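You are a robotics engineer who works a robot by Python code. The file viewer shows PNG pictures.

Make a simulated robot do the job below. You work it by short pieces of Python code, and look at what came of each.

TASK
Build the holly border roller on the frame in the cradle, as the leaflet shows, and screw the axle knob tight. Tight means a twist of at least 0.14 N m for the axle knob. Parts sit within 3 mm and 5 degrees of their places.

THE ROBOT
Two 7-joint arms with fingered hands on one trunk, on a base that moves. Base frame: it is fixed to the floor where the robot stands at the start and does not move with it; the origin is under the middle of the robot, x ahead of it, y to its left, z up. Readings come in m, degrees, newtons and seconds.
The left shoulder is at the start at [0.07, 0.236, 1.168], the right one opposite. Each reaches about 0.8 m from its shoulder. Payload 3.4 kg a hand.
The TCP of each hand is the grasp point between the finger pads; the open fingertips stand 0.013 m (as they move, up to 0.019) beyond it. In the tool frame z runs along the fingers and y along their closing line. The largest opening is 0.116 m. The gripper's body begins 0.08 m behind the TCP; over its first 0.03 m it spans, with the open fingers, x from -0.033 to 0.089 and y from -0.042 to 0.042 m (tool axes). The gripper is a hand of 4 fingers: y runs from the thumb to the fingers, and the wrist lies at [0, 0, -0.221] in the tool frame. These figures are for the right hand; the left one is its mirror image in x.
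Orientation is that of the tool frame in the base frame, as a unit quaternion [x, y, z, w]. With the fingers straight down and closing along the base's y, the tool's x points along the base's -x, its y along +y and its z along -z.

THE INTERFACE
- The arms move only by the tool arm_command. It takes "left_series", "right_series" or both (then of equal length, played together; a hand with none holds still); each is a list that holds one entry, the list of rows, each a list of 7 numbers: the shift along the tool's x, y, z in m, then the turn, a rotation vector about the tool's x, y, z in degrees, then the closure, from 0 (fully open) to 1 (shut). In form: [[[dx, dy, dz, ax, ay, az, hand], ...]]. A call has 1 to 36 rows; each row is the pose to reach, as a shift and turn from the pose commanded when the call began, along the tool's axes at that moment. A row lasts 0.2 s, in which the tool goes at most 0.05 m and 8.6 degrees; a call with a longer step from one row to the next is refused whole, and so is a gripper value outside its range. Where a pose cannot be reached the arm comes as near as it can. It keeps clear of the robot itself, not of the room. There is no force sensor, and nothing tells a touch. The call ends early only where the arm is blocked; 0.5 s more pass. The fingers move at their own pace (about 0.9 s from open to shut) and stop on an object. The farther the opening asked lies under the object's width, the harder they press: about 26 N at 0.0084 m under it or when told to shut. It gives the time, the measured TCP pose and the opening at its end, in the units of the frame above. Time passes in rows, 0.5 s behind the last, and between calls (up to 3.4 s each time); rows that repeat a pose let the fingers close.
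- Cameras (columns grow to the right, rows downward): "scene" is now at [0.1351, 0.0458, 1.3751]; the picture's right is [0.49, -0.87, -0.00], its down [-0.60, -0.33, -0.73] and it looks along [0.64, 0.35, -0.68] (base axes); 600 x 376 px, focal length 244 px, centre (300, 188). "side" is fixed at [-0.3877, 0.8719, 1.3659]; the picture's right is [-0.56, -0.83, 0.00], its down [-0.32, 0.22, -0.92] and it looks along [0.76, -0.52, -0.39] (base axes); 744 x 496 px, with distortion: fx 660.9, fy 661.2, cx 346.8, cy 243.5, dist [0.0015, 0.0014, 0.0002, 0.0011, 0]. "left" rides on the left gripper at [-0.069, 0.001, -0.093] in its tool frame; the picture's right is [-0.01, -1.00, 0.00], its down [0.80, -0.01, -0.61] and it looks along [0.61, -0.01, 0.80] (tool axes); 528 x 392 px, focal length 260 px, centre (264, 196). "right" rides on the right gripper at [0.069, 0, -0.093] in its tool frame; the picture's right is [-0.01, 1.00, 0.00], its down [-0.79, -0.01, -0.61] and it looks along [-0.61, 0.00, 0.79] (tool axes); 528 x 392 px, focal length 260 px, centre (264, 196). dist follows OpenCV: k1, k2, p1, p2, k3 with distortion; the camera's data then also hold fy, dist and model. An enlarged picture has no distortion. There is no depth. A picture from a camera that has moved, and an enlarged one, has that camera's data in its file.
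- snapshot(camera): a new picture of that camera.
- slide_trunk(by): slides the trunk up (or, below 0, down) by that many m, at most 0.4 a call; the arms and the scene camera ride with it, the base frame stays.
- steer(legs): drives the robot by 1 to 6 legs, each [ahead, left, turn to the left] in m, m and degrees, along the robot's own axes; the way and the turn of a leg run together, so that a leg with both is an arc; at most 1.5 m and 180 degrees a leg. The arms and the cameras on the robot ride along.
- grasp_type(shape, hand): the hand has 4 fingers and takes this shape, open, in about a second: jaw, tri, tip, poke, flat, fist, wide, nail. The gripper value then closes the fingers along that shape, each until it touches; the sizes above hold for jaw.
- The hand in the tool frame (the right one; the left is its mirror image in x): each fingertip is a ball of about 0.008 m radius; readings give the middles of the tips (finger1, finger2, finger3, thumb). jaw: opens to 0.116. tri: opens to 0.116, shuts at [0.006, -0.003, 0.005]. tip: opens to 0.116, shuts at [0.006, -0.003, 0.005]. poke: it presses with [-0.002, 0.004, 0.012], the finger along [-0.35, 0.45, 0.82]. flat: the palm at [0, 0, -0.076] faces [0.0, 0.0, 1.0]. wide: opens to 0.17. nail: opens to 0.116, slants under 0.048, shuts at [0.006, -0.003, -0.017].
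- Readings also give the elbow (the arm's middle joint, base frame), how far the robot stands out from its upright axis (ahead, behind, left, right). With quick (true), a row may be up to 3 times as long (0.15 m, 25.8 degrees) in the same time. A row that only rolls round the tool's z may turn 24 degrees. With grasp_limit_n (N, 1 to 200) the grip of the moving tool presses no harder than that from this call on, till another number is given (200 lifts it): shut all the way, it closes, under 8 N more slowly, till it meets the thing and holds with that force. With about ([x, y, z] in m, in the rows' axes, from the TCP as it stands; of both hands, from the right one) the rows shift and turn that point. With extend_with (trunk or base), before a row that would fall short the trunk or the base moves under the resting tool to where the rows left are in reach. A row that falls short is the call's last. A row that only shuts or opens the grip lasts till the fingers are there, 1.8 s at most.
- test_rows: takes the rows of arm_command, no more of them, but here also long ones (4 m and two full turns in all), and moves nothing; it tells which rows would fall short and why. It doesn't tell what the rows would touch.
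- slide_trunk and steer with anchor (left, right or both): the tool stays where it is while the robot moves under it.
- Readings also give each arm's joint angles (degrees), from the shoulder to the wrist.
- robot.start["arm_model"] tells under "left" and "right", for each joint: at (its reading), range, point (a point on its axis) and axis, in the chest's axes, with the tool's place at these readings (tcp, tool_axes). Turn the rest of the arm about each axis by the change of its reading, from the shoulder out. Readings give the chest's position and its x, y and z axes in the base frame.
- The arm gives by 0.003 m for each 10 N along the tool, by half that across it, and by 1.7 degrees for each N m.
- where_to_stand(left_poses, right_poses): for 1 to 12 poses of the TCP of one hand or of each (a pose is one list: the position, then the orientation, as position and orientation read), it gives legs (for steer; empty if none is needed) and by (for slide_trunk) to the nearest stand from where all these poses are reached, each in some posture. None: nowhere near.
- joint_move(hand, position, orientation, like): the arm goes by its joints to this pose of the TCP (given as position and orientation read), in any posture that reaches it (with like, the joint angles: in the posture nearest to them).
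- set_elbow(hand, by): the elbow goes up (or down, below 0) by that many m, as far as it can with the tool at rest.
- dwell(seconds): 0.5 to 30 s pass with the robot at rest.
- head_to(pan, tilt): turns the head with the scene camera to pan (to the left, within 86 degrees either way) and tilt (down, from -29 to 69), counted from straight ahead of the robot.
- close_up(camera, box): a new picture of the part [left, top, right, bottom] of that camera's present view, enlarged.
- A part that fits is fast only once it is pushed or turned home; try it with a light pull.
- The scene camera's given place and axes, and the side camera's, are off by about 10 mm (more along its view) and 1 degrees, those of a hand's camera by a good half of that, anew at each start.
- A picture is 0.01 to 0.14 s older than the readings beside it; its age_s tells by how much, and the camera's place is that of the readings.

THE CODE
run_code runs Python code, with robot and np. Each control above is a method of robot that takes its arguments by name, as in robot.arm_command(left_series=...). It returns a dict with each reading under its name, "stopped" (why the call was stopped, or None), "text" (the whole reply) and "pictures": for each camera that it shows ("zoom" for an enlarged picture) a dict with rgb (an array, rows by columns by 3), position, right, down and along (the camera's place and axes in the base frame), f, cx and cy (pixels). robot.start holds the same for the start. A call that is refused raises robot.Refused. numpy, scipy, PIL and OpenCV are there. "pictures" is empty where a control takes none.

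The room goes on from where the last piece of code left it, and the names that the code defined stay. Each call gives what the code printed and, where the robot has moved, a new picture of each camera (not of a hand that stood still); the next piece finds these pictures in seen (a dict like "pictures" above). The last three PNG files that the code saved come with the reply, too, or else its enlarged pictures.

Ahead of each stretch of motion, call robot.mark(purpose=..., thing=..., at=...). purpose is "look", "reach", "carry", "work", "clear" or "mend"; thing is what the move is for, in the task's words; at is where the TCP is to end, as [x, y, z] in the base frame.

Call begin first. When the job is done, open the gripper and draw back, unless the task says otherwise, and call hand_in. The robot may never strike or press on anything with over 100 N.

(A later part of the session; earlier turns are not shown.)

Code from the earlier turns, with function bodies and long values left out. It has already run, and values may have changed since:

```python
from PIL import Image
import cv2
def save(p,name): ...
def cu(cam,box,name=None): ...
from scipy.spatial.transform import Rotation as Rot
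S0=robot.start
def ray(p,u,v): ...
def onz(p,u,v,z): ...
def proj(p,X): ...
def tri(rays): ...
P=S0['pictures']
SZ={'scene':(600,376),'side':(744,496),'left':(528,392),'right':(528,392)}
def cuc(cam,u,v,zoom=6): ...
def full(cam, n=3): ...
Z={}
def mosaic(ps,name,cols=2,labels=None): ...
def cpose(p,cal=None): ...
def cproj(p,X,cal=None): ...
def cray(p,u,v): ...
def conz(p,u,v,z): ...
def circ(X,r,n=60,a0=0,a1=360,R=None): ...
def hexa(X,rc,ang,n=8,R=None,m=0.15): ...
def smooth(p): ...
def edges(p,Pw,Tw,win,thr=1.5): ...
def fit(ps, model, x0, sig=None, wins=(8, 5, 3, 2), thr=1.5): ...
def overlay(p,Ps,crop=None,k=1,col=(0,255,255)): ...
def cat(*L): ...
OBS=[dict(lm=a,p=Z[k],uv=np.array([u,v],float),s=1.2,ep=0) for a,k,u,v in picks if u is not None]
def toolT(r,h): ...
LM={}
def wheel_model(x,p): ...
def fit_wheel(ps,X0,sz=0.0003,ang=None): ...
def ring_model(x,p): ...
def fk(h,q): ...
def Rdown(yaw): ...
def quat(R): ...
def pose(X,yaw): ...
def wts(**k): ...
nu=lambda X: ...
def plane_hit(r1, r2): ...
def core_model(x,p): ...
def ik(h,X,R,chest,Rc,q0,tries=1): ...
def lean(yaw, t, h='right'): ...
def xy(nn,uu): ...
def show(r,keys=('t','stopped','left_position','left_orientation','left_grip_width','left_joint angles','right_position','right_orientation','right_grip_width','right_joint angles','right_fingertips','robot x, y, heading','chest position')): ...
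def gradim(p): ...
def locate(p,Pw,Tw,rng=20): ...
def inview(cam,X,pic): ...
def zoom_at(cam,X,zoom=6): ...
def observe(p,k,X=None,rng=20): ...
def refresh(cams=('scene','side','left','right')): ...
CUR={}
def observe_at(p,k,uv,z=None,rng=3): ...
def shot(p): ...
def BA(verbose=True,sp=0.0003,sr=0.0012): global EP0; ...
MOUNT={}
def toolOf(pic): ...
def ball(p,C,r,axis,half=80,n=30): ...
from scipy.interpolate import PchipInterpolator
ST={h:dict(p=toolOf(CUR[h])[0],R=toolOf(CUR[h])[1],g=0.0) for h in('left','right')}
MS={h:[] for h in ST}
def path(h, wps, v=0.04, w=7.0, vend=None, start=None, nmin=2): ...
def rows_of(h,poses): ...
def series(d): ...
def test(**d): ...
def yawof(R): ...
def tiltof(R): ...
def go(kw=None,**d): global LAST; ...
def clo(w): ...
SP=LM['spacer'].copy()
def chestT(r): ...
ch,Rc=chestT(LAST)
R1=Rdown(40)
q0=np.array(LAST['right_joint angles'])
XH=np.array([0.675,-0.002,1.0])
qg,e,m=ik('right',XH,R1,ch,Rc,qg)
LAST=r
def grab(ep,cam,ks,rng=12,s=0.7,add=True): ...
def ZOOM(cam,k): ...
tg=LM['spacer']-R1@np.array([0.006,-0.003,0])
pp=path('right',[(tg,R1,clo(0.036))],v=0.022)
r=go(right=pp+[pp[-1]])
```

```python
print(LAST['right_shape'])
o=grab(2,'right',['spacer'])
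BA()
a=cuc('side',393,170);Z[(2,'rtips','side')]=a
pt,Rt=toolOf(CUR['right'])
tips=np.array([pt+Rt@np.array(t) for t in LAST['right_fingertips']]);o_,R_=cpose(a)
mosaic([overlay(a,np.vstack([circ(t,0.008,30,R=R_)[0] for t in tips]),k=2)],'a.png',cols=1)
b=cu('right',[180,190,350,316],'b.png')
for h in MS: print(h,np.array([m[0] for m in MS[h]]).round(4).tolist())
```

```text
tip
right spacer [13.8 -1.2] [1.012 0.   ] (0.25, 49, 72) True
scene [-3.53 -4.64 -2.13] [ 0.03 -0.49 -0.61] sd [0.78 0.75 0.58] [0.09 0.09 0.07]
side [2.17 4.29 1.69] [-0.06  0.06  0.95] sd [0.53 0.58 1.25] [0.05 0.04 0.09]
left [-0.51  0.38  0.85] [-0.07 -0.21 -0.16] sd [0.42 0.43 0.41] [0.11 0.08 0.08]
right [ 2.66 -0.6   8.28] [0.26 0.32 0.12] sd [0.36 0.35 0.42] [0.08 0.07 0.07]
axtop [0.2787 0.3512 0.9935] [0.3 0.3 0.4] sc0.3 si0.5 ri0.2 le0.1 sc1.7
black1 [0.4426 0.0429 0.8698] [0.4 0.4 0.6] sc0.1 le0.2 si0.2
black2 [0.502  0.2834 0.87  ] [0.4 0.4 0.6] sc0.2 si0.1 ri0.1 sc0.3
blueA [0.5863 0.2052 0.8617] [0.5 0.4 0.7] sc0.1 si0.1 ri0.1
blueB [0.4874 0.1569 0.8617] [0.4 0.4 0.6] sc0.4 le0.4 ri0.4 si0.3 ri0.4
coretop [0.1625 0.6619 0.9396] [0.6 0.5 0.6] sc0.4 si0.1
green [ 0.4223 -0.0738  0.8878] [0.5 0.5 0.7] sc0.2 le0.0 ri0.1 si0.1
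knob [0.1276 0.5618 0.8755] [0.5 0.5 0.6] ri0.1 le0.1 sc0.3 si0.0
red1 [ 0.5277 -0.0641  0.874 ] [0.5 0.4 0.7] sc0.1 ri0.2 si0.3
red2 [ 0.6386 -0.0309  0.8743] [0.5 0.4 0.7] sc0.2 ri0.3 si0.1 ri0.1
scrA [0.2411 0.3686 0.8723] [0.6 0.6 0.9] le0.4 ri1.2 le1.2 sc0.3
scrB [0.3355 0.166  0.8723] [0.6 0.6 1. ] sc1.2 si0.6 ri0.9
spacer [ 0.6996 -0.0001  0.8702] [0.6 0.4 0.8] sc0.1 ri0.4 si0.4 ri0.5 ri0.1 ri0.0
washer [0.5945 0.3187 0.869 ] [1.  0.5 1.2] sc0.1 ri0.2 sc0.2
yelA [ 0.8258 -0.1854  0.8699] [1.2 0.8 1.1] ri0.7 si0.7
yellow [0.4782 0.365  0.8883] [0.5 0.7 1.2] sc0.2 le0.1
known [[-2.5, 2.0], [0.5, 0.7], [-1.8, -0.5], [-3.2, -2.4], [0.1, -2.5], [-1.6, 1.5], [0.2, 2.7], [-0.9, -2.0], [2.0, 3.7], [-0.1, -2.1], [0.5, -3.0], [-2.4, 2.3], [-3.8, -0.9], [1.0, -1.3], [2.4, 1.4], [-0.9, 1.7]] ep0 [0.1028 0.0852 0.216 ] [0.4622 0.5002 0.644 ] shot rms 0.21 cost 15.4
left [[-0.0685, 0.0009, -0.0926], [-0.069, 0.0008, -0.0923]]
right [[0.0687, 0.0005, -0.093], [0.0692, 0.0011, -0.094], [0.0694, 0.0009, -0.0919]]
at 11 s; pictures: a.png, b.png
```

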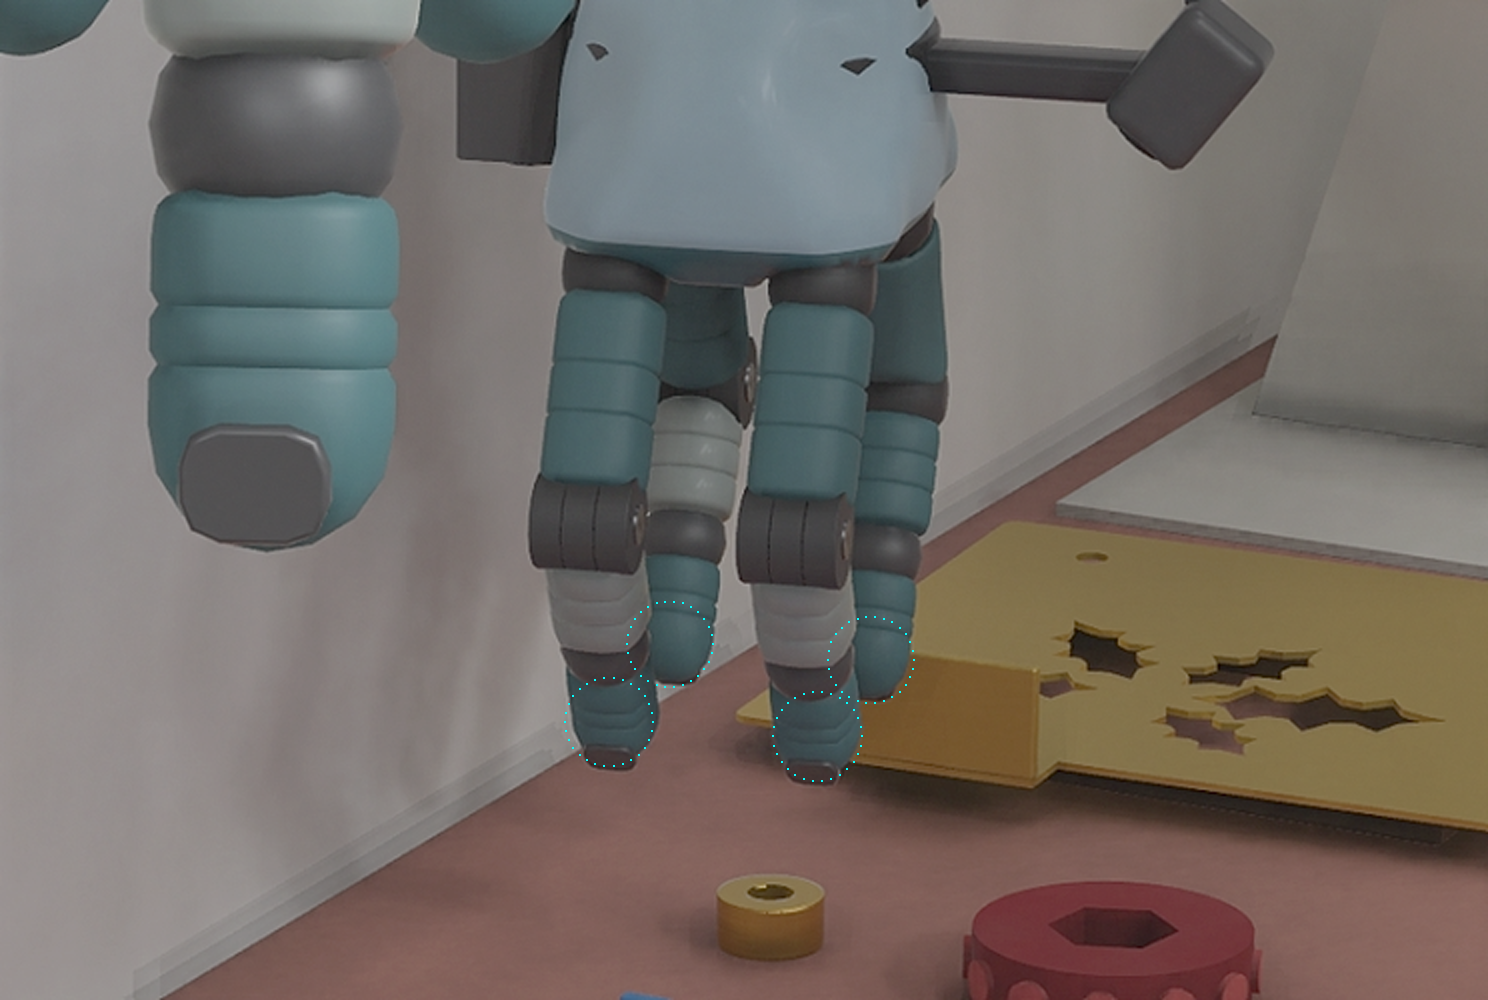

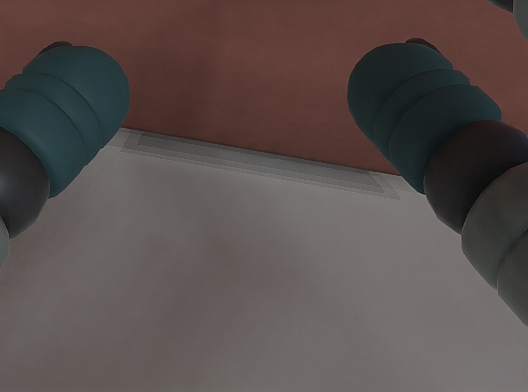

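```python
ZT=0.860
def err(h):  # where the tool really is, less where it was told to be
    pc,Rc_=toolOf(CUR[h]);return pc-ST[h]['p']
tg=LM['spacer']-R1@np.array([0.019,0,0]);tg[2]=0.8725
tg=tg-err('right')*np.array([1,1,0.5])
mid=tg.copy();mid[2]=0.886
robot.mark(purpose='reach',thing='brass spacer',at=tg.tolist())
r=go(right=path('right',[(mid,None,None,0.014),(tg,None,None,0.007)]))
def intool(h,X): pt,Rt=toolOf(CUR[h]);return Rt.T@(X-pt)
o=grab(2,'right',['spacer']);print('spacer in tool',intool('right',LM['spacer']))
a=zoom_at('side',LM['spacer'])
Image.fromarray(cv2.resize(a['rgb'][100:350,200:580],None,fx=3,fy=3,interpolation=cv2.INTER_CUBIC)).save('a.png')
```

```text
t 12.2 stopped None chest [-0.0534, 0.1068, 1.2577]
right aim [0.7152 0.0121 0.873 ] read-aim [0.3 0.4 0.2] cam-aim [0.6 0.5 0.1] rot [ 0.3  -0.   -0.01] w 0.0357 q [60.0, 59.9, -72.0, 31.5, -90.2, 73.0, 66.8]
  tips [[0.0195, 0.0263, 0.0053], [-0.0195, 0.0257, 0.0049], [-0.0185, -0.0258, 0.0047], [0.0185, -0.0265, 0.0041]]
right spacer [-12.6   0. ] [1.005 0.   ] (0.45, 49, 72) True
spacer in tool [0.0206 0.0007 0.0028]
at 12 s; pictures: scene, right, side, a.png
```

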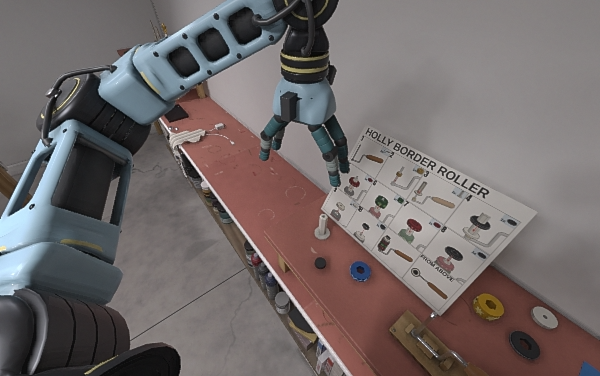

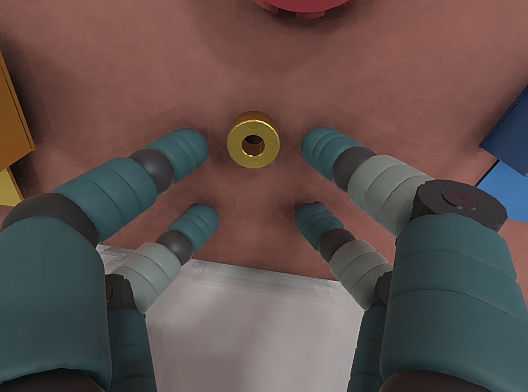

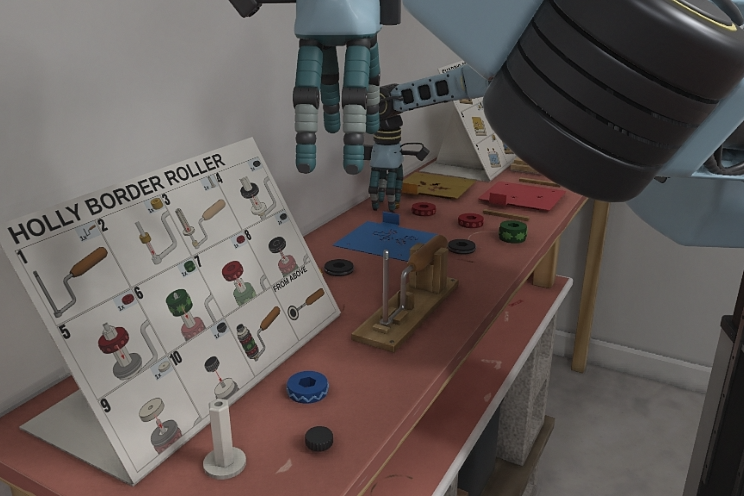

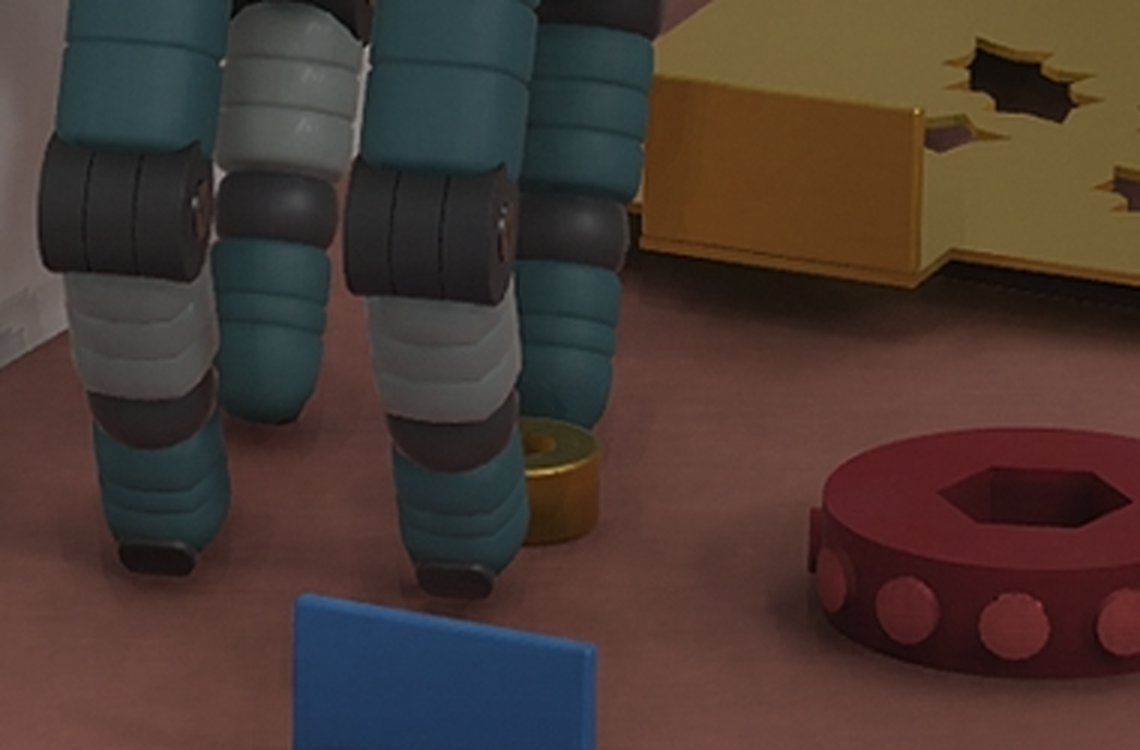

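```python
def toolcam(p):
    # the same picture, with the camera placed in the tool frame
    t,Rm=MOUNT[p['cam']];q={k:p[k] for k in('rgb','f','cx','cy','cam')}
    q.update(position=t,right=Rm[:,0],down=Rm[:,1],along=Rm[:,2],_R=Rm);return q
def in_hand(p,shape,X0,a0=0,tilt=0.3,rng=25,sz=0.002):
    q=toolcam(p);X0=np.array(X0,float)
    def m(x,q_=None):
        R=Rot.from_rotvec([np.radians(x[4]),np.radians(x[5]),0]).as_matrix()
        Pn,T=shape(np.zeros(3),x[3]);return Pn@R.T+x[:3],T@R.T
    sh=locate(q,*m([*X0,a0,0,0]),rng=rng);X1=conz(q,*(cproj(q,X0)+sh),X0[2])
    x,qq=fit([q],m,[*X1,a0,0,0],[.002,.002,sz,3,tilt,tilt],wins=(8,5,3,2))
    return x,qq,overlay(q,m(x)[0])
sp_shape=lambda X,a:cat(circ(X,0.0100,48),circ(X,0.00425,24))
p=o[0][0]
x,q,ov=in_hand(p,sp_shape,[0.0206,0,0.0028]);print(x,q)
BA(sp=0.0005,sr=0.0018)
mosaic([ov],'a.png',1)
```

```text
[ 0.0204 -0.0003  0.0032  0.      0.1494  0.0145] (0.49, 49, 72)
scene [-3.61 -4.7  -2.21] [ 0.02 -0.48 -0.6 ] sd [0.84 0.86 0.68] [0.11 0.11 0.09]
side [2.15 4.3  1.1 ] [-0.07  0.06  0.96] sd [0.59 0.62 1.37] [0.05 0.04 0.1 ]
left [-0.47  0.42  0.82] [-0.04 -0.22 -0.16] sd [0.54 0.55 0.52] [0.13 0.1  0.1 ]
right [ 2.61 -0.64  8.29] [0.25 0.27 0.12] sd [0.49 0.45 0.54] [0.1  0.09 0.09]
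axtop [0.2788 0.3513 0.9933] [0.3 0.4 0.4] sc0.3 si0.5 ri0.2 le0.1 sc1.5
black1 [0.4428 0.0426 0.8695] [0.5 0.5 0.7] sc0.1 le0.1 si0.2
black2 [0.5022 0.2834 0.8697] [0.5 0.5 0.7] sc0.2 si0.1 ri0.1 sc0.3
blueA [0.5867 0.2051 0.8614] [0.6 0.5 0.8] sc0.1 si0.1 ri0.1
blueB [0.4877 0.1567 0.8613] [0.5 0.5 0.7] sc0.3 le0.4 ri0.3 si0.2 ri0.3
coretop [0.1626 0.6621 0.9394] [0.7 0.5 0.7] sc0.4 si0.1
green [ 0.4225 -0.0741  0.8875] [0.5 0.6 0.8] sc0.1 le0.0 ri0.1 si0.1
knob [0.1277 0.5619 0.8752] [0.6 0.5 0.6] ri0.1 le0.1 sc0.2 si0.0
red1 [ 0.528  -0.0644  0.8736] [0.6 0.5 0.8] sc0.1 ri0.2 si0.3
red2 [ 0.639  -0.0312  0.8739] [0.7 0.5 0.8] sc0.2 ri0.3 si0.1 ri0.1
scrA [0.2412 0.3686 0.8719] [0.6 0.6 0.9] le0.6 ri1.0 le1.3 sc0.2
scrB [0.3356 0.1659 0.872 ] [0.6 0.6 1. ] sc1.1 si0.6 ri0.9
spacer [ 0.7001 -0.0005  0.8698] [0.7 0.5 0.9] sc0.0 ri0.3 si0.4 ri0.3 ri0.1 ri0.1 ri0.1
washer [0.5949 0.3187 0.8686] [1.  0.6 1.3] sc0.1 ri0.2 sc0.2
yelA [ 0.8265 -0.186   0.8695] [1.4 0.9 1.2] ri0.6 si0.7
yellow [0.4785 0.3651 0.8878] [0.6 0.8 1.2] sc0.0 le0.0
known [[-2.2, 2.0], [0.7, 0.8], [-1.5, -0.5], [-3.0, -2.4], [0.0, -2.3], [-1.6, 1.6], [0.5, 2.7], [-0.5, -1.8], [1.9, 3.7], [-0.1, -2.2], [0.6, -3.0], [-2.3, 2.5], [-3.4, -0.9], [1.2, -1.4], [2.4, 1.4], [-0.7, 1.8]] ep0 [0.0816 0.2334 0.2893] [0.5067 0.5385 0.6813] shot rms 0.26 cost 15.2
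at 12 s; pictures: a.png
```

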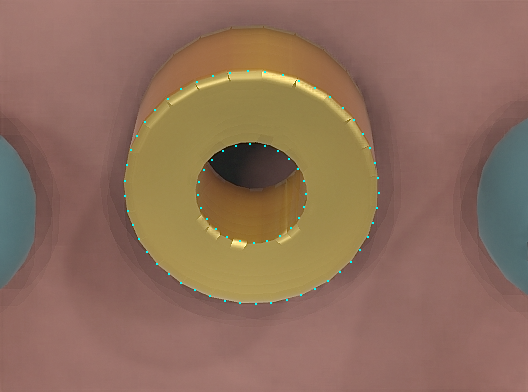

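```python
p0=ST['right']['p'];t1=p0+R1@np.array([0.0013,-0.0002,0])
r=go(kw=dict(grasp_limit_n=12),right=[(t1,R1,clo(0.030)),(t1,R1,clo(0.023)),(t1,R1,clo(0.014))])
def zoom_tool(h,Xt,zoom=4):
    pt,Rt=toolOf(CUR[h]);return zoom_at(h,pt+Rt@np.array(Xt),zoom=zoom)
sp_shape=lambda X,a:cat(circ(X,0.0100,48),circ(X,0.0044,24))
p=zoom_tool('right',[0.019,0,0.003]);x,q,ov=in_hand(p,sp_shape,[0.019,0,0.003],tilt=2);print(x,q)
mosaic([ov],'a.png',1)
```

```text
t 13.4 stopped None chest [-0.0534, 0.1067, 1.2577]
right aim [0.7143 0.0111 0.873 ] read-aim [ 0.1 -0.1 -0.1] cam-aim [-0.6 -1.2 -0.5] rot [ 0.21  0.06 -0.11] w 0.0198 q [59.6, 60.3, -72.0, 32.0, -90.0, 72.8, 66.9]
  tips [[0.0192, 0.0135, 0.0028], [-0.0192, 0.0058, -0.0007], [-0.0193, -0.0066, 0.0001], [0.0194, -0.015, 0.003]]
[ 0.0192 -0.0014  0.0025  0.      0.4255 -0.6635] (0.25, 53, 72)
at 13 s; pictures: scene, right, side, a.png
```

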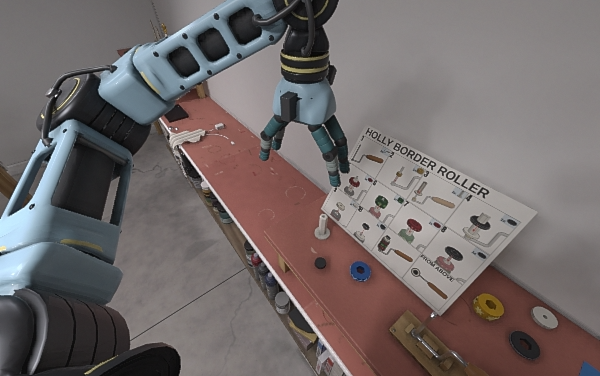

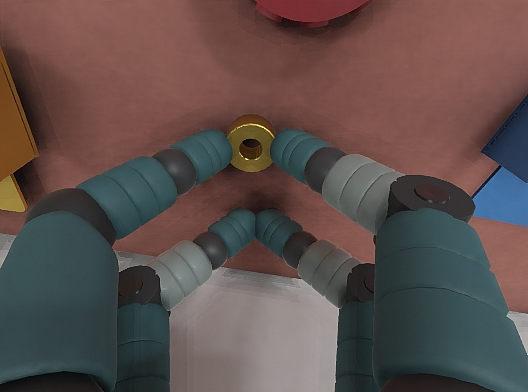

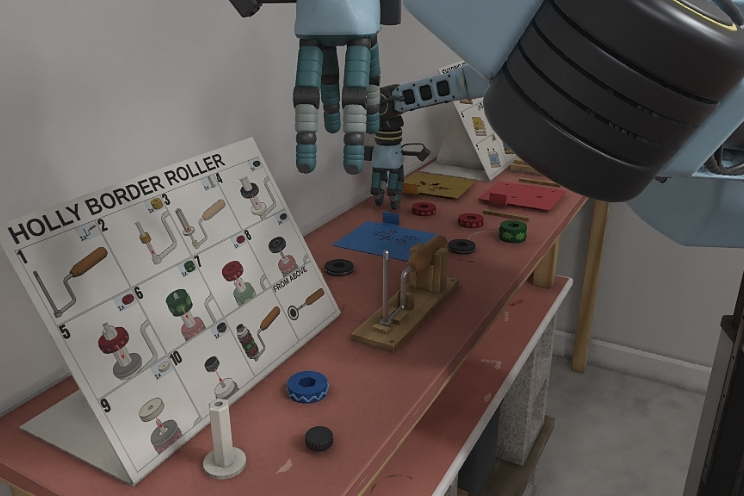

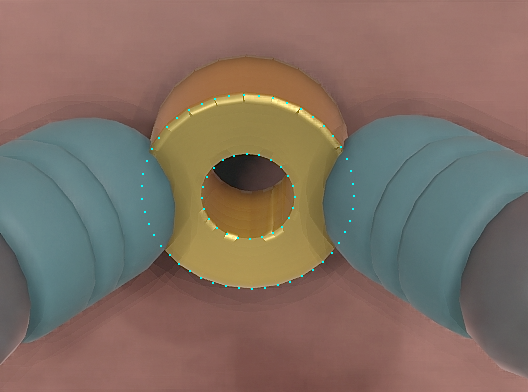

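```python
a=zoom_at('side',LM['spacer'])
pt,Rt=toolOf(CUR['right'])
Image.fromarray(cv2.resize((255*(a['rgb'][120:320,230:480]/255.)**0.7).astype(np.uint8),None,fx=4,fy=4,interpolation=cv2.INTER_CUBIC)).save('a.png')
p=zoom_tool('right',[0.004,0,0.003],zoom=2.2);q=toolcam(p)
pts=np.vstack([ball(q,np.array(t),0.0076,np.array([0,0,1.]),half=180,n=40)[0] for t in LAST['right_fingertips']])
mosaic([overlay(q,pts,k=2)],'b.png',1)
print(LAST['text'])
```

```text
t: 13.4
left_position: [0.0763, 0.5583, 1.2247]
left_orientation: [-0.404, 0.915, 0.001, 0.0]
left_grip_width: 0.1159
left_shape: jaw
left_fingertips: [[-0.019, 0.0652, 0.0049], [0.0193, 0.0661, 0.0057], [0.0187, -0.0658, 0.0045], [-0.0192, -0.0663, 0.0055]]
left_joint angles: [103.4, 50.2, -71.7, 104.5, -73.2, 114.9, -30.5]
left_elbow: [-0.2014, 0.5865, 1.3121]
right_position: [0.7144, 0.011, 0.8729]
right_orientation: [-0.342, 0.94, 0.001, 0.0]
right_grip_width: 0.0198
right_shape: tip
right_fingertips: [[0.0192, 0.0135, 0.0028], [-0.0192, 0.0058, -0.0007], [-0.0193, -0.0066, 0.0001], [0.0194, -0.015, 0.003]]
right_joint angles: [59.6, 60.3, -72.0, 32.0, -90.0, 72.8, 66.9]
right_elbow: [0.4255, -0.0501, 1.1865]
right joints allow a turn about the tool's z of: [100.0, -240.0]
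trunk travel left (down, up): [-0.764, 0.176]
robot x, y, heading: [-0.057, 0.1076, 47.6]
stands out: [0.519, 0.263, 0.499, 0.689]
chest position: [-0.0534, 0.1067, 1.2577]
chest axes: [[0.6741, 0.7386, -0.0025], [-0.7386, 0.6741, 0.0008], [0.0023, 0.0013, 1.0]]
head pan, tilt: [29.0, 43.0]
at 13 s; pictures: a.png, b.png
```

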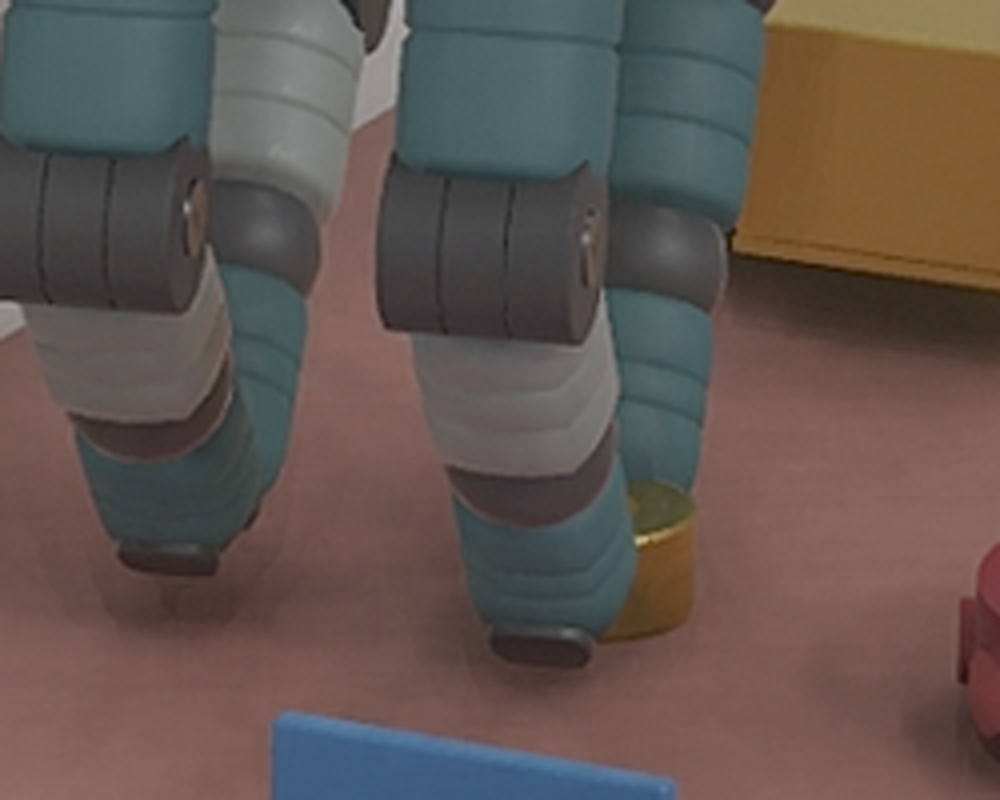

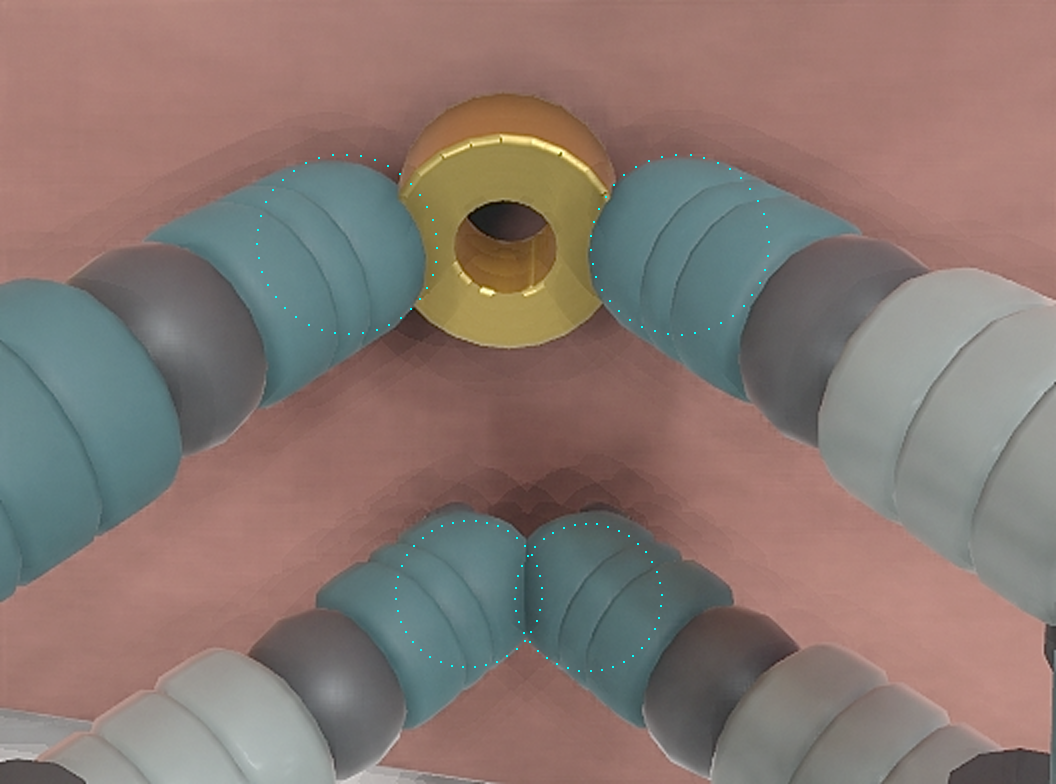

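```python
AX=LM['axtop'].copy()
R2=Rdown(100);HO=np.array([0.0192,-0.0014,0.0025])
p0=ST['right']['p']
tg=AX+np.array([0,0,0.040])-R2@HO
robot.mark(purpose='carry',thing='brass spacer',at=[float(tg[0]),float(tg[1]),0.923])
pp=path('right',[(p0+[-0.002,0,0.025],None,None,0.012),(p0+[-0.08,0.02,0.11],Rdown(48),None),(tg+[0.07,-0.09,0.025],Rdown(88),None),(tg,R2,None,0.03)])
test(right=pp)
r=go(right=pp)
p=zoom_tool('right',HO+[0,0,0.012],zoom=3.2);x,q,ov=in_hand(p,sp_shape,HO,tilt=3);print(x,q)
uv,xx,qq,pts=observe(p,'axtop',rng=8);print(uv-cproj(p,AX),xx,qq)
mosaic([ov,overlay(p,pts)],'a.png',2)
```

```text
TEST {'right': 21} every row is in reach
right fingertips at the last pose, as now bent (base frame): [[0.264, 0.349, 1.033], [0.265, 0.388, 1.036], [0.277, 0.39, 1.036], [0.293, 0.354, 1.033]]
t 18.3 stopped None chest [-0.0536, 0.1091, 1.2553]
right aim [0.2741 0.3699 1.0358] read-aim [-1.2 -1.3  1.1] cam-aim [-0.3  0.9  0.3] rot [-0.04 -0.11 -0.38] w 0.014 q [78.1, 30.2, -76.7, 108.5, -97.7, 100.1, 114.4]
  tips [[0.0187, 0.0145, 0.0038], [-0.0189, 0.0152, 0.0042], [-0.0188, -0.0155, 0.004], [0.0185, -0.0148, 0.0052]]
[ 0.0228 -0.003   0.0022 -0.     -4.2039  5.3254] (0.31, 12, 72)
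[-6.0044  0.1045] [0.2797 0.3514 0.984  0.    ] (0.08, 23, 24)
at 18 s; pictures: scene, right, side, a.png
```

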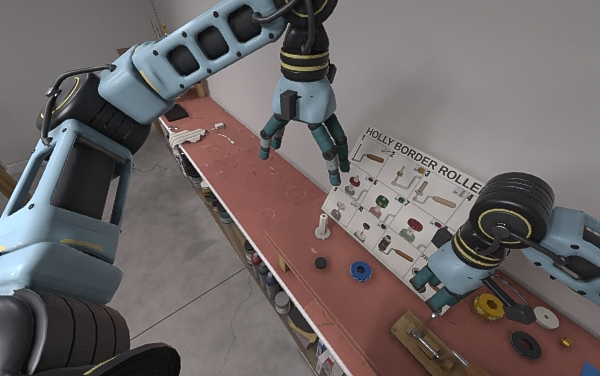

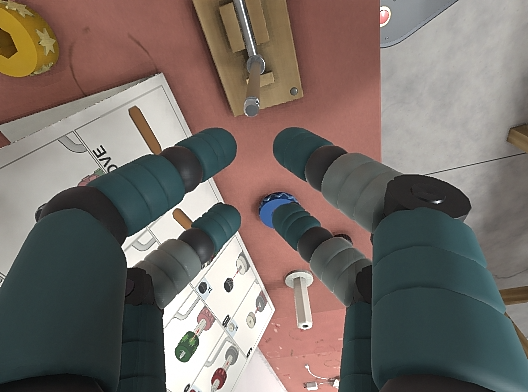

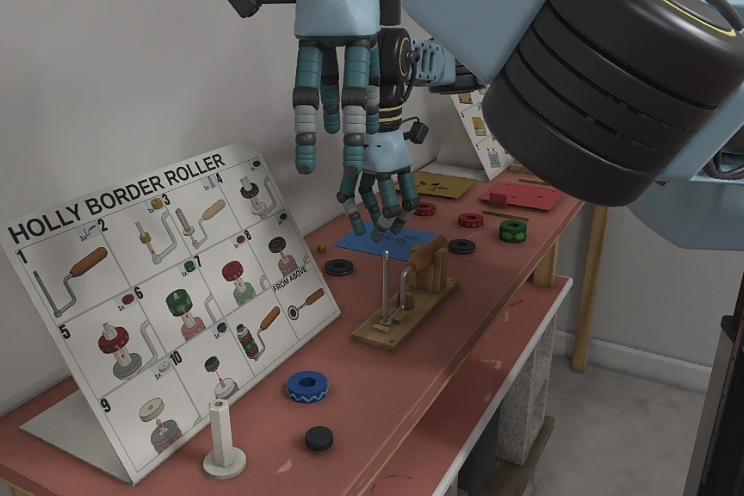

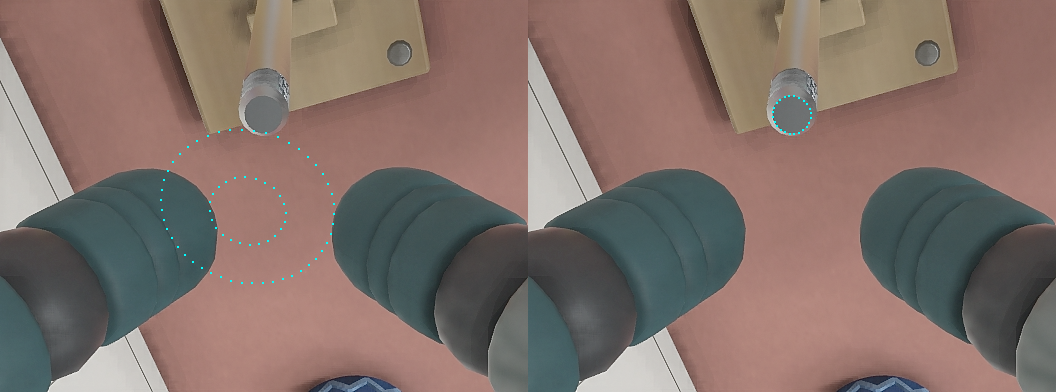

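```python
a=cuc('side',322,250);b=cuc('scene',555,335)
Z[(3,'sp','side')]=a;Z[(3,'sp','scene')]=b
def big(p,name,k=2,box=None,gam=0.7):
    im=p['rgb'] if box is None else p['rgb'][box[1]:box[3],box[0]:box[2]]
    Image.fromarray(cv2.resize((255*(im/255.)**gam).astype(np.uint8),None,fx=k,fy=k,interpolation=cv2.INTER_CUBIC)).save(name)
big(a,'a.png');big(b,'b.png')
c=cu('side',[380,170,560,260],'c.png')
```

```text
at 18 s; pictures: a.png, b.png, c.png
```

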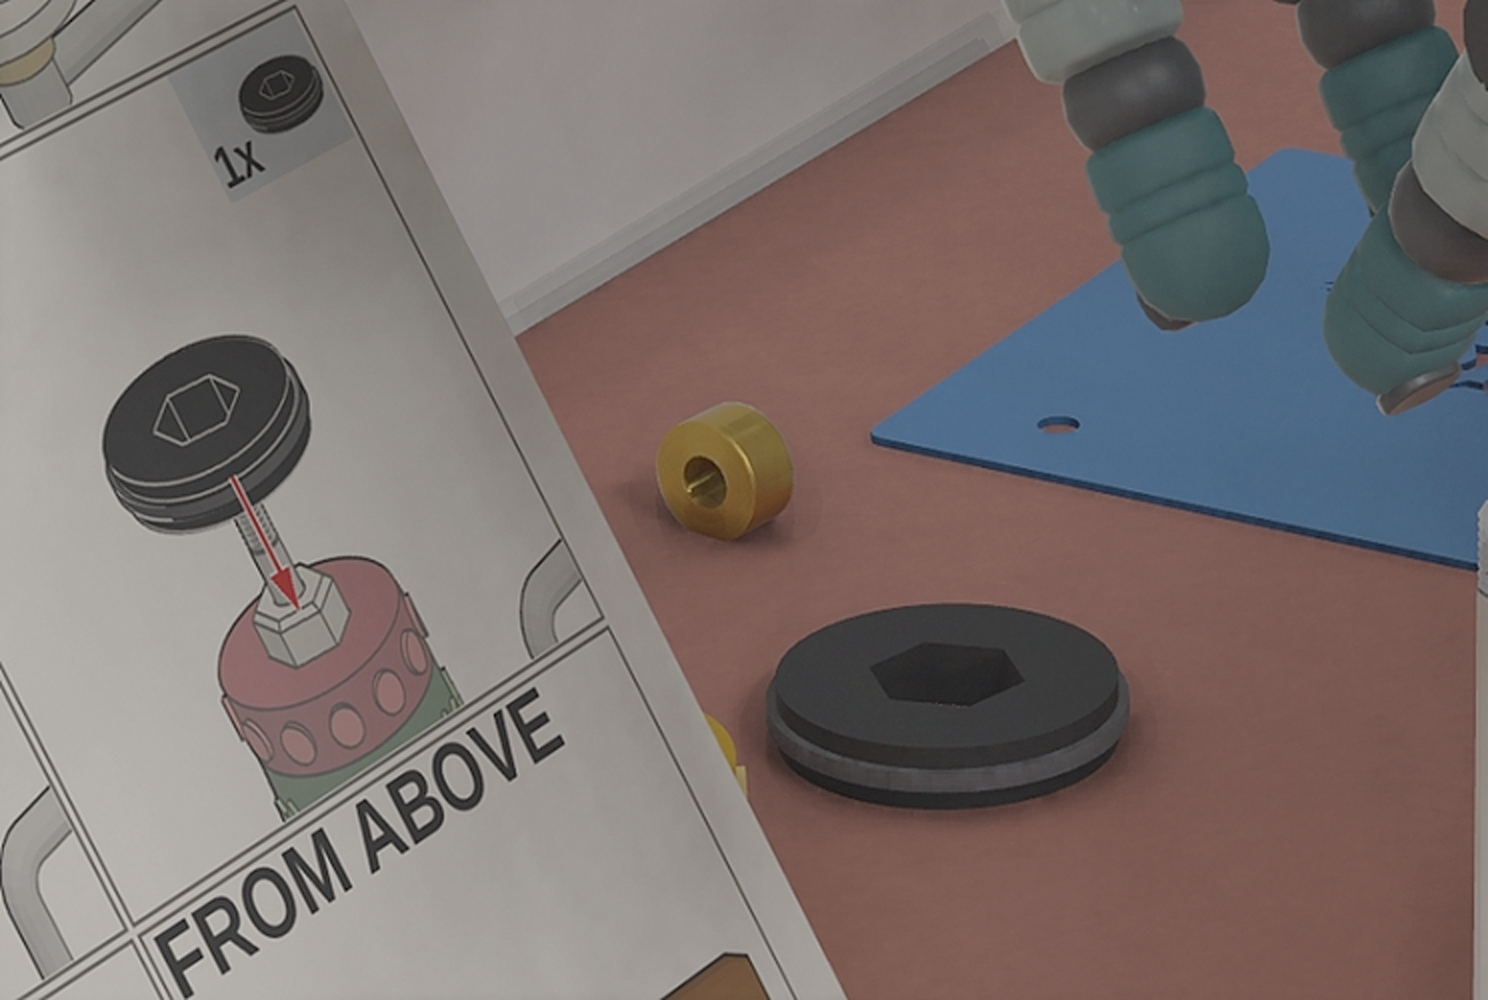

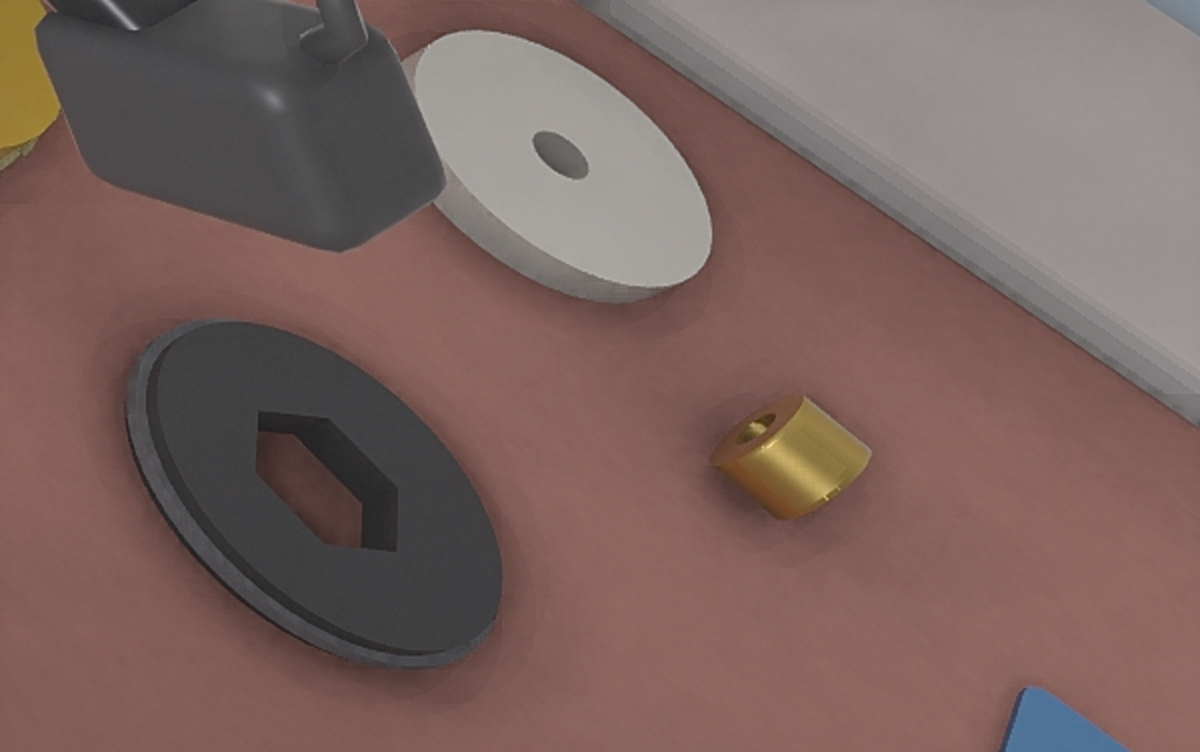

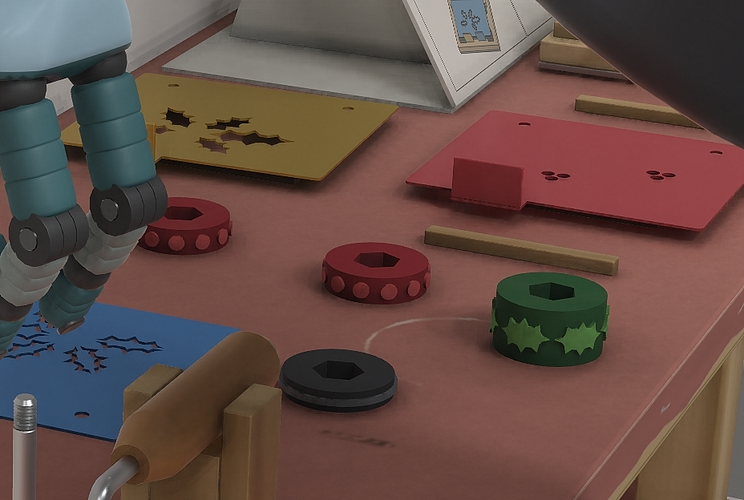

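```python
a=Z[(3,'sp','side')];b=Z[(3,'sp','scene')]
F,e=tri([cray(a,352,241),cray(b,378,215)]);print('face',F,nu(F),e)
def axR(bear):
    d=np.array([np.cos(np.radians(bear)),np.sin(np.radians(bear)),0]);z=np.array([0,0,1.]);return np.stack([z,np.cross(d,z),d],1),d
def lying(x,p):
    R,d=axR(x[3]);C=x[:3]
    o,_=cpose(p);v=o-C;a0=np.degrees(np.arctan2(v@R[:,1],v@R[:,0]))
    return cat(circ(C+d*x[4]/2,0.01,48,R=R),circ(C+d*x[4]/2,0.0044,24,R=R),circ(C-d*x[4]/2,0.01,24,a0-80,a0+80,R=R))
best=None
for be in (105,115,125,135):
    x,q=fit([a,b],lying,[*(F-0.005*axR(be)[1]),be,0.0105],[.002,.002,.001,10,.001],wins=(6,4,3,2))
    if best is None or q[1]>best[1][1]:best=(x,q)
x,q=best;print(x,q,nu(x[:3]));SPL=x
mosaic([overlay(p,lying(x,p)[0],crop=220,k=4) for p in(a,b)],'a.png',2)
for cam,ks in dict(scene=['washer','black2'],side=['black2','red1','green','black1','blueA']).items(): grab(3,cam,ks,add=False)
# wall: look for its corner and its foot
c=cu('scene',[90,20,230,130],'b.png');c['cam']='scene';Z[(3,'corner','scene')]=c
d=cu('side',[470,0,620,100],'c.png')
```

```text
face [0.5864 0.2726 0.8684] [0.6466 0.0054 0.8684] [0.0004, 0.0004]
[  0.5881   0.2679   0.8685 108.5256   0.0099] (0.5, 160, 192) [0.6462 0.0005 0.8685]
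scene washer [1.5 2. ] [1.001 0.   ] (0.01, 82, 84) True
scene black2 [1.5 2.1] [ 0.995 -0.835] (0.05, 117, 120) True
side black2 [-0.   0.1] [ 0.996 -0.134] (0.03, 117, 120) True
side red1 [ 0.2 -0.1] [ 0.996 -0.116] (0.02, 118, 120) True
side green [-0.   0.1] [0.995 0.053] (0.01, 116, 120) True
side black1 [-0.2  0.1] [ 0.996 -0.073] (0.01, 116, 120) True
side blueA [-0.2  0.1] [1.005 0.   ] (0.15, 23, 24) True
at 18 s; pictures: a.png, b.png, c.png
```

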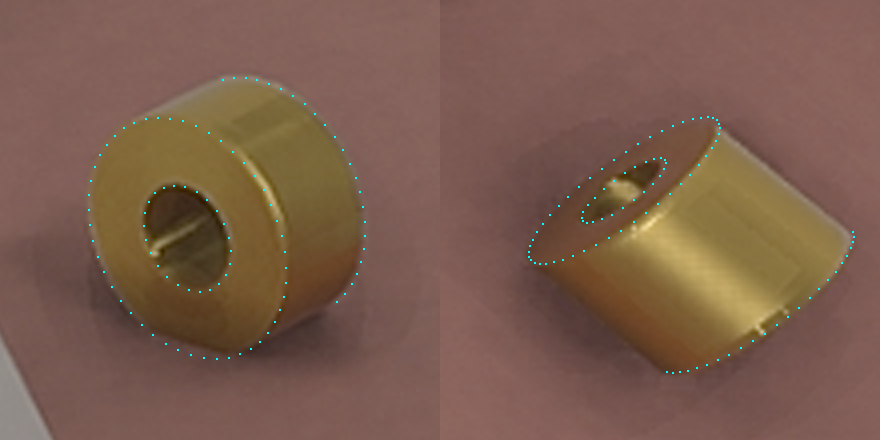

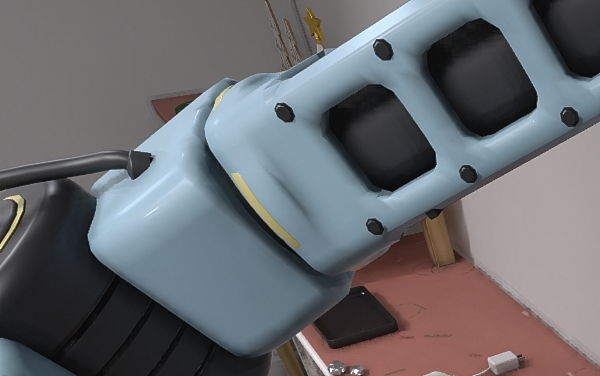

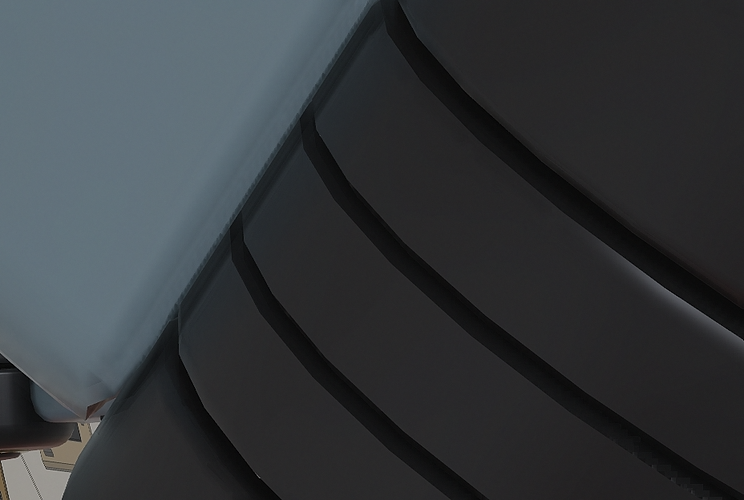

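```python
q=toolcam(CUR['right']);o_,d_=cray(q,435,195);print('knuckle',o_+d_*(0.031-o_[0])/d_[0])
o_,d_=cray(q,471,210);print('knuckle rim',o_+d_*(0.030-o_[0])/d_[0])
ch,Rc=chestT(LAST);q0=np.array(LAST['right_joint angles'])
PIN=np.array([0.019,0,0.0045])
RG=lean(SPL[3],40);C=SPL[:3].copy();C[2]=0.8702
print('tool z',RG[:,2],'tool x',RG[:,0])
qg,e,m=ik('right',C-RG@PIN,RG,ch,Rc,q0);print('pick',qg.round(),e,m,nu(Rc@fk('right',qg)[3][3]+ch))
for be in (25,35,50,70):
    RP=lean(be+180,-50)
    for z in(1.03,0.925):
        qq=q0.copy();qq[6]=-30
        qp,e,m=ik('right',np.array([AX[0],AX[1],z])-RP@PIN,RP,ch,Rc,qq,2);pt=fk('right',qp)[3];print(be,z,qp.round(),round(e,1),round(m),nu(Rc@pt[3]+ch),nu(Rc@pt[5]+ch))
p0=ST['right']['p'];tg=C+[0,0,0.03]-RG@PIN
pp=path('right',[(p0+[*xy(0.05,-0.11),0.005],lean(104,12),clo(0.034)),(tg+[*xy(-0.03,-0.01),0.05],lean(SPL[3],36),None),(tg,RG,None,0.025)])
test(right=pp)
```

```text
knuckle [ 0.031   0.0397 -0.0426]
knuckle rim [ 0.03    0.0454 -0.0464]
tool z [-0.2042  0.6095 -0.766 ] tool x [ 0.2434 -0.7263 -0.6428]
pick [ 49.  58. -63.  62. -62.  57.  11.] 0.00010429570110551252 57.68138488738173 [ 0.3593 -0.2191  1.1561]
25 1.03 [ 115.    3. -124.  131. -118.   93.   62.] 0.0 13 [0.3828 0.04   1.3556] [0.2139 0.2026 1.1606]
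25 0.925 [  93.    1. -132.  119. -136.   97.   64.] 0.0 15 [0.397  0.0539 1.2488] [0.2139 0.2026 1.0556]
35 1.03 [ 113.   10. -125.  137. -129.   92.   56.] 0.0 7 [0.398  0.0106 1.3468] [0.2171 0.1704 1.1606]
35 0.925 [  92.    7. -134.  125. -147.   95.   58.] 0.0 13 [0.4082 0.0281 1.2457] [0.2171 0.1704 1.0556]
50 1.03 [  98.   30. -120.  144. -152.   93.   31.] 3.5 0 [ 0.4252 -0.0757  1.2773] [0.2323 0.129  1.1598]
50 0.925 [  96.   13. -141.  132. -162.   87.   51.] 0.0 2 [ 0.4183 -0.0039  1.26  ] [0.232  0.1245 1.0556]
70 1.03 [ 108.   42. -131.  144. -160.   65.   14.] 26.2 0 [ 0.4127 -0.1397  1.3031] [0.2858 0.0958 1.1571]
70 0.925 [ 108.   13. -147.  135. -164.   69.   43.] 31.3 0 [ 0.4132 -0.0096  1.314 ] [0.2612 0.1096 1.0782]
TEST {'right': 13} every row is in reach
right fingertips at the last pose, as now bent (base frame): [[0.574, 0.263, 0.901], [0.565, 0.291, 0.924], [0.593, 0.3, 0.925], [0.602, 0.273, 0.9]]
at 18 s; pictures: scene, side
```

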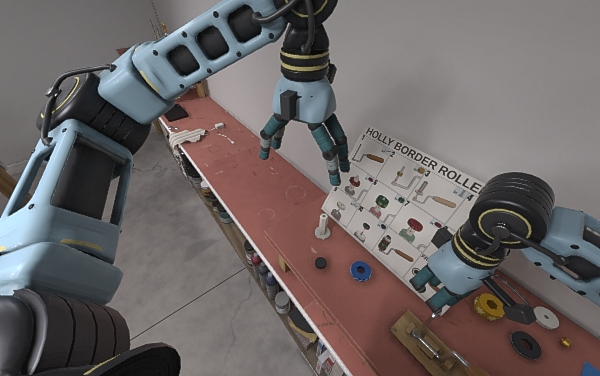

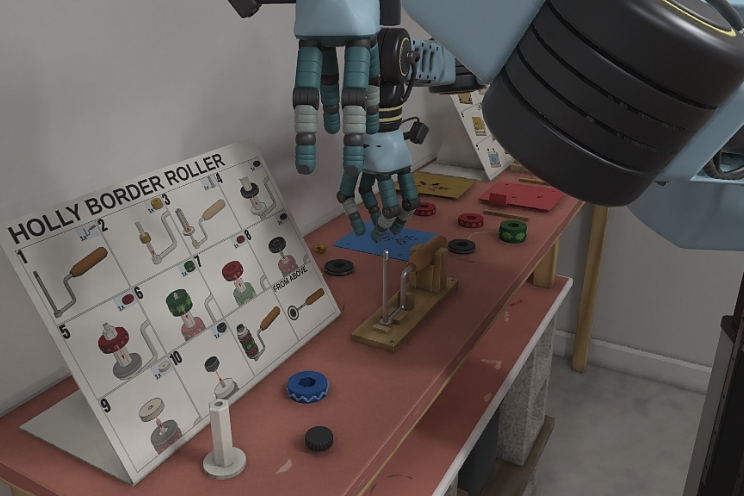

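```python
def pin_path(h,wps,PT,**k):
    # waypoints for a point PT that rides with the tool
    s0=k.pop('start',None) or ST[h];st=dict(p=s0['p']+s0['R']@PT,R=s0['R'],g=s0['g'])
    return [(p_-R_@PT,R_,g) for p_,R_,g in path(h,wps,start=st,**k)]
g=clo(0.034)
for be in(15,25,32):
    RP=lean(be+180,-50)
    seq=[pp[5],pp[-1],(C-RG@PIN,RG,g),(C+[-0.03,-0.01,0.1]-RG@PIN,lean(115,30),g),(np.array([*xy(0.5,0.05),1.04]),lean(150,-5),g),(np.array([*xy(0.43,0.15),1.04]),lean(185,-35),g),(np.array([AX[0],AX[1],1.03])-RP@PIN,RP,g),(np.array([AX[0],AX[1],0.925])-RP@PIN,RP,g)]
    test(right=seq)
```

```text
TEST {'right': 8} every row is in reach
right fingertips at the last pose, as now bent (base frame): [[0.282, 0.337, 0.925], [0.26, 0.331, 0.896], [0.251, 0.359, 0.896], [0.275, 0.366, 0.925]]
TEST {'right': 8} every row is in reach
right fingertips at the last pose, as now bent (base frame): [[0.285, 0.337, 0.925], [0.263, 0.327, 0.896], [0.25, 0.354, 0.896], [0.273, 0.365, 0.925]]
TEST {'right': 8} every row is in reach
right fingertips at the last pose, as now bent (base frame): [[0.286, 0.338, 0.925], [0.266, 0.326, 0.896], [0.25, 0.351, 0.896], [0.271, 0.364, 0.925]]
at 18 s; pictures: scene, side
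```

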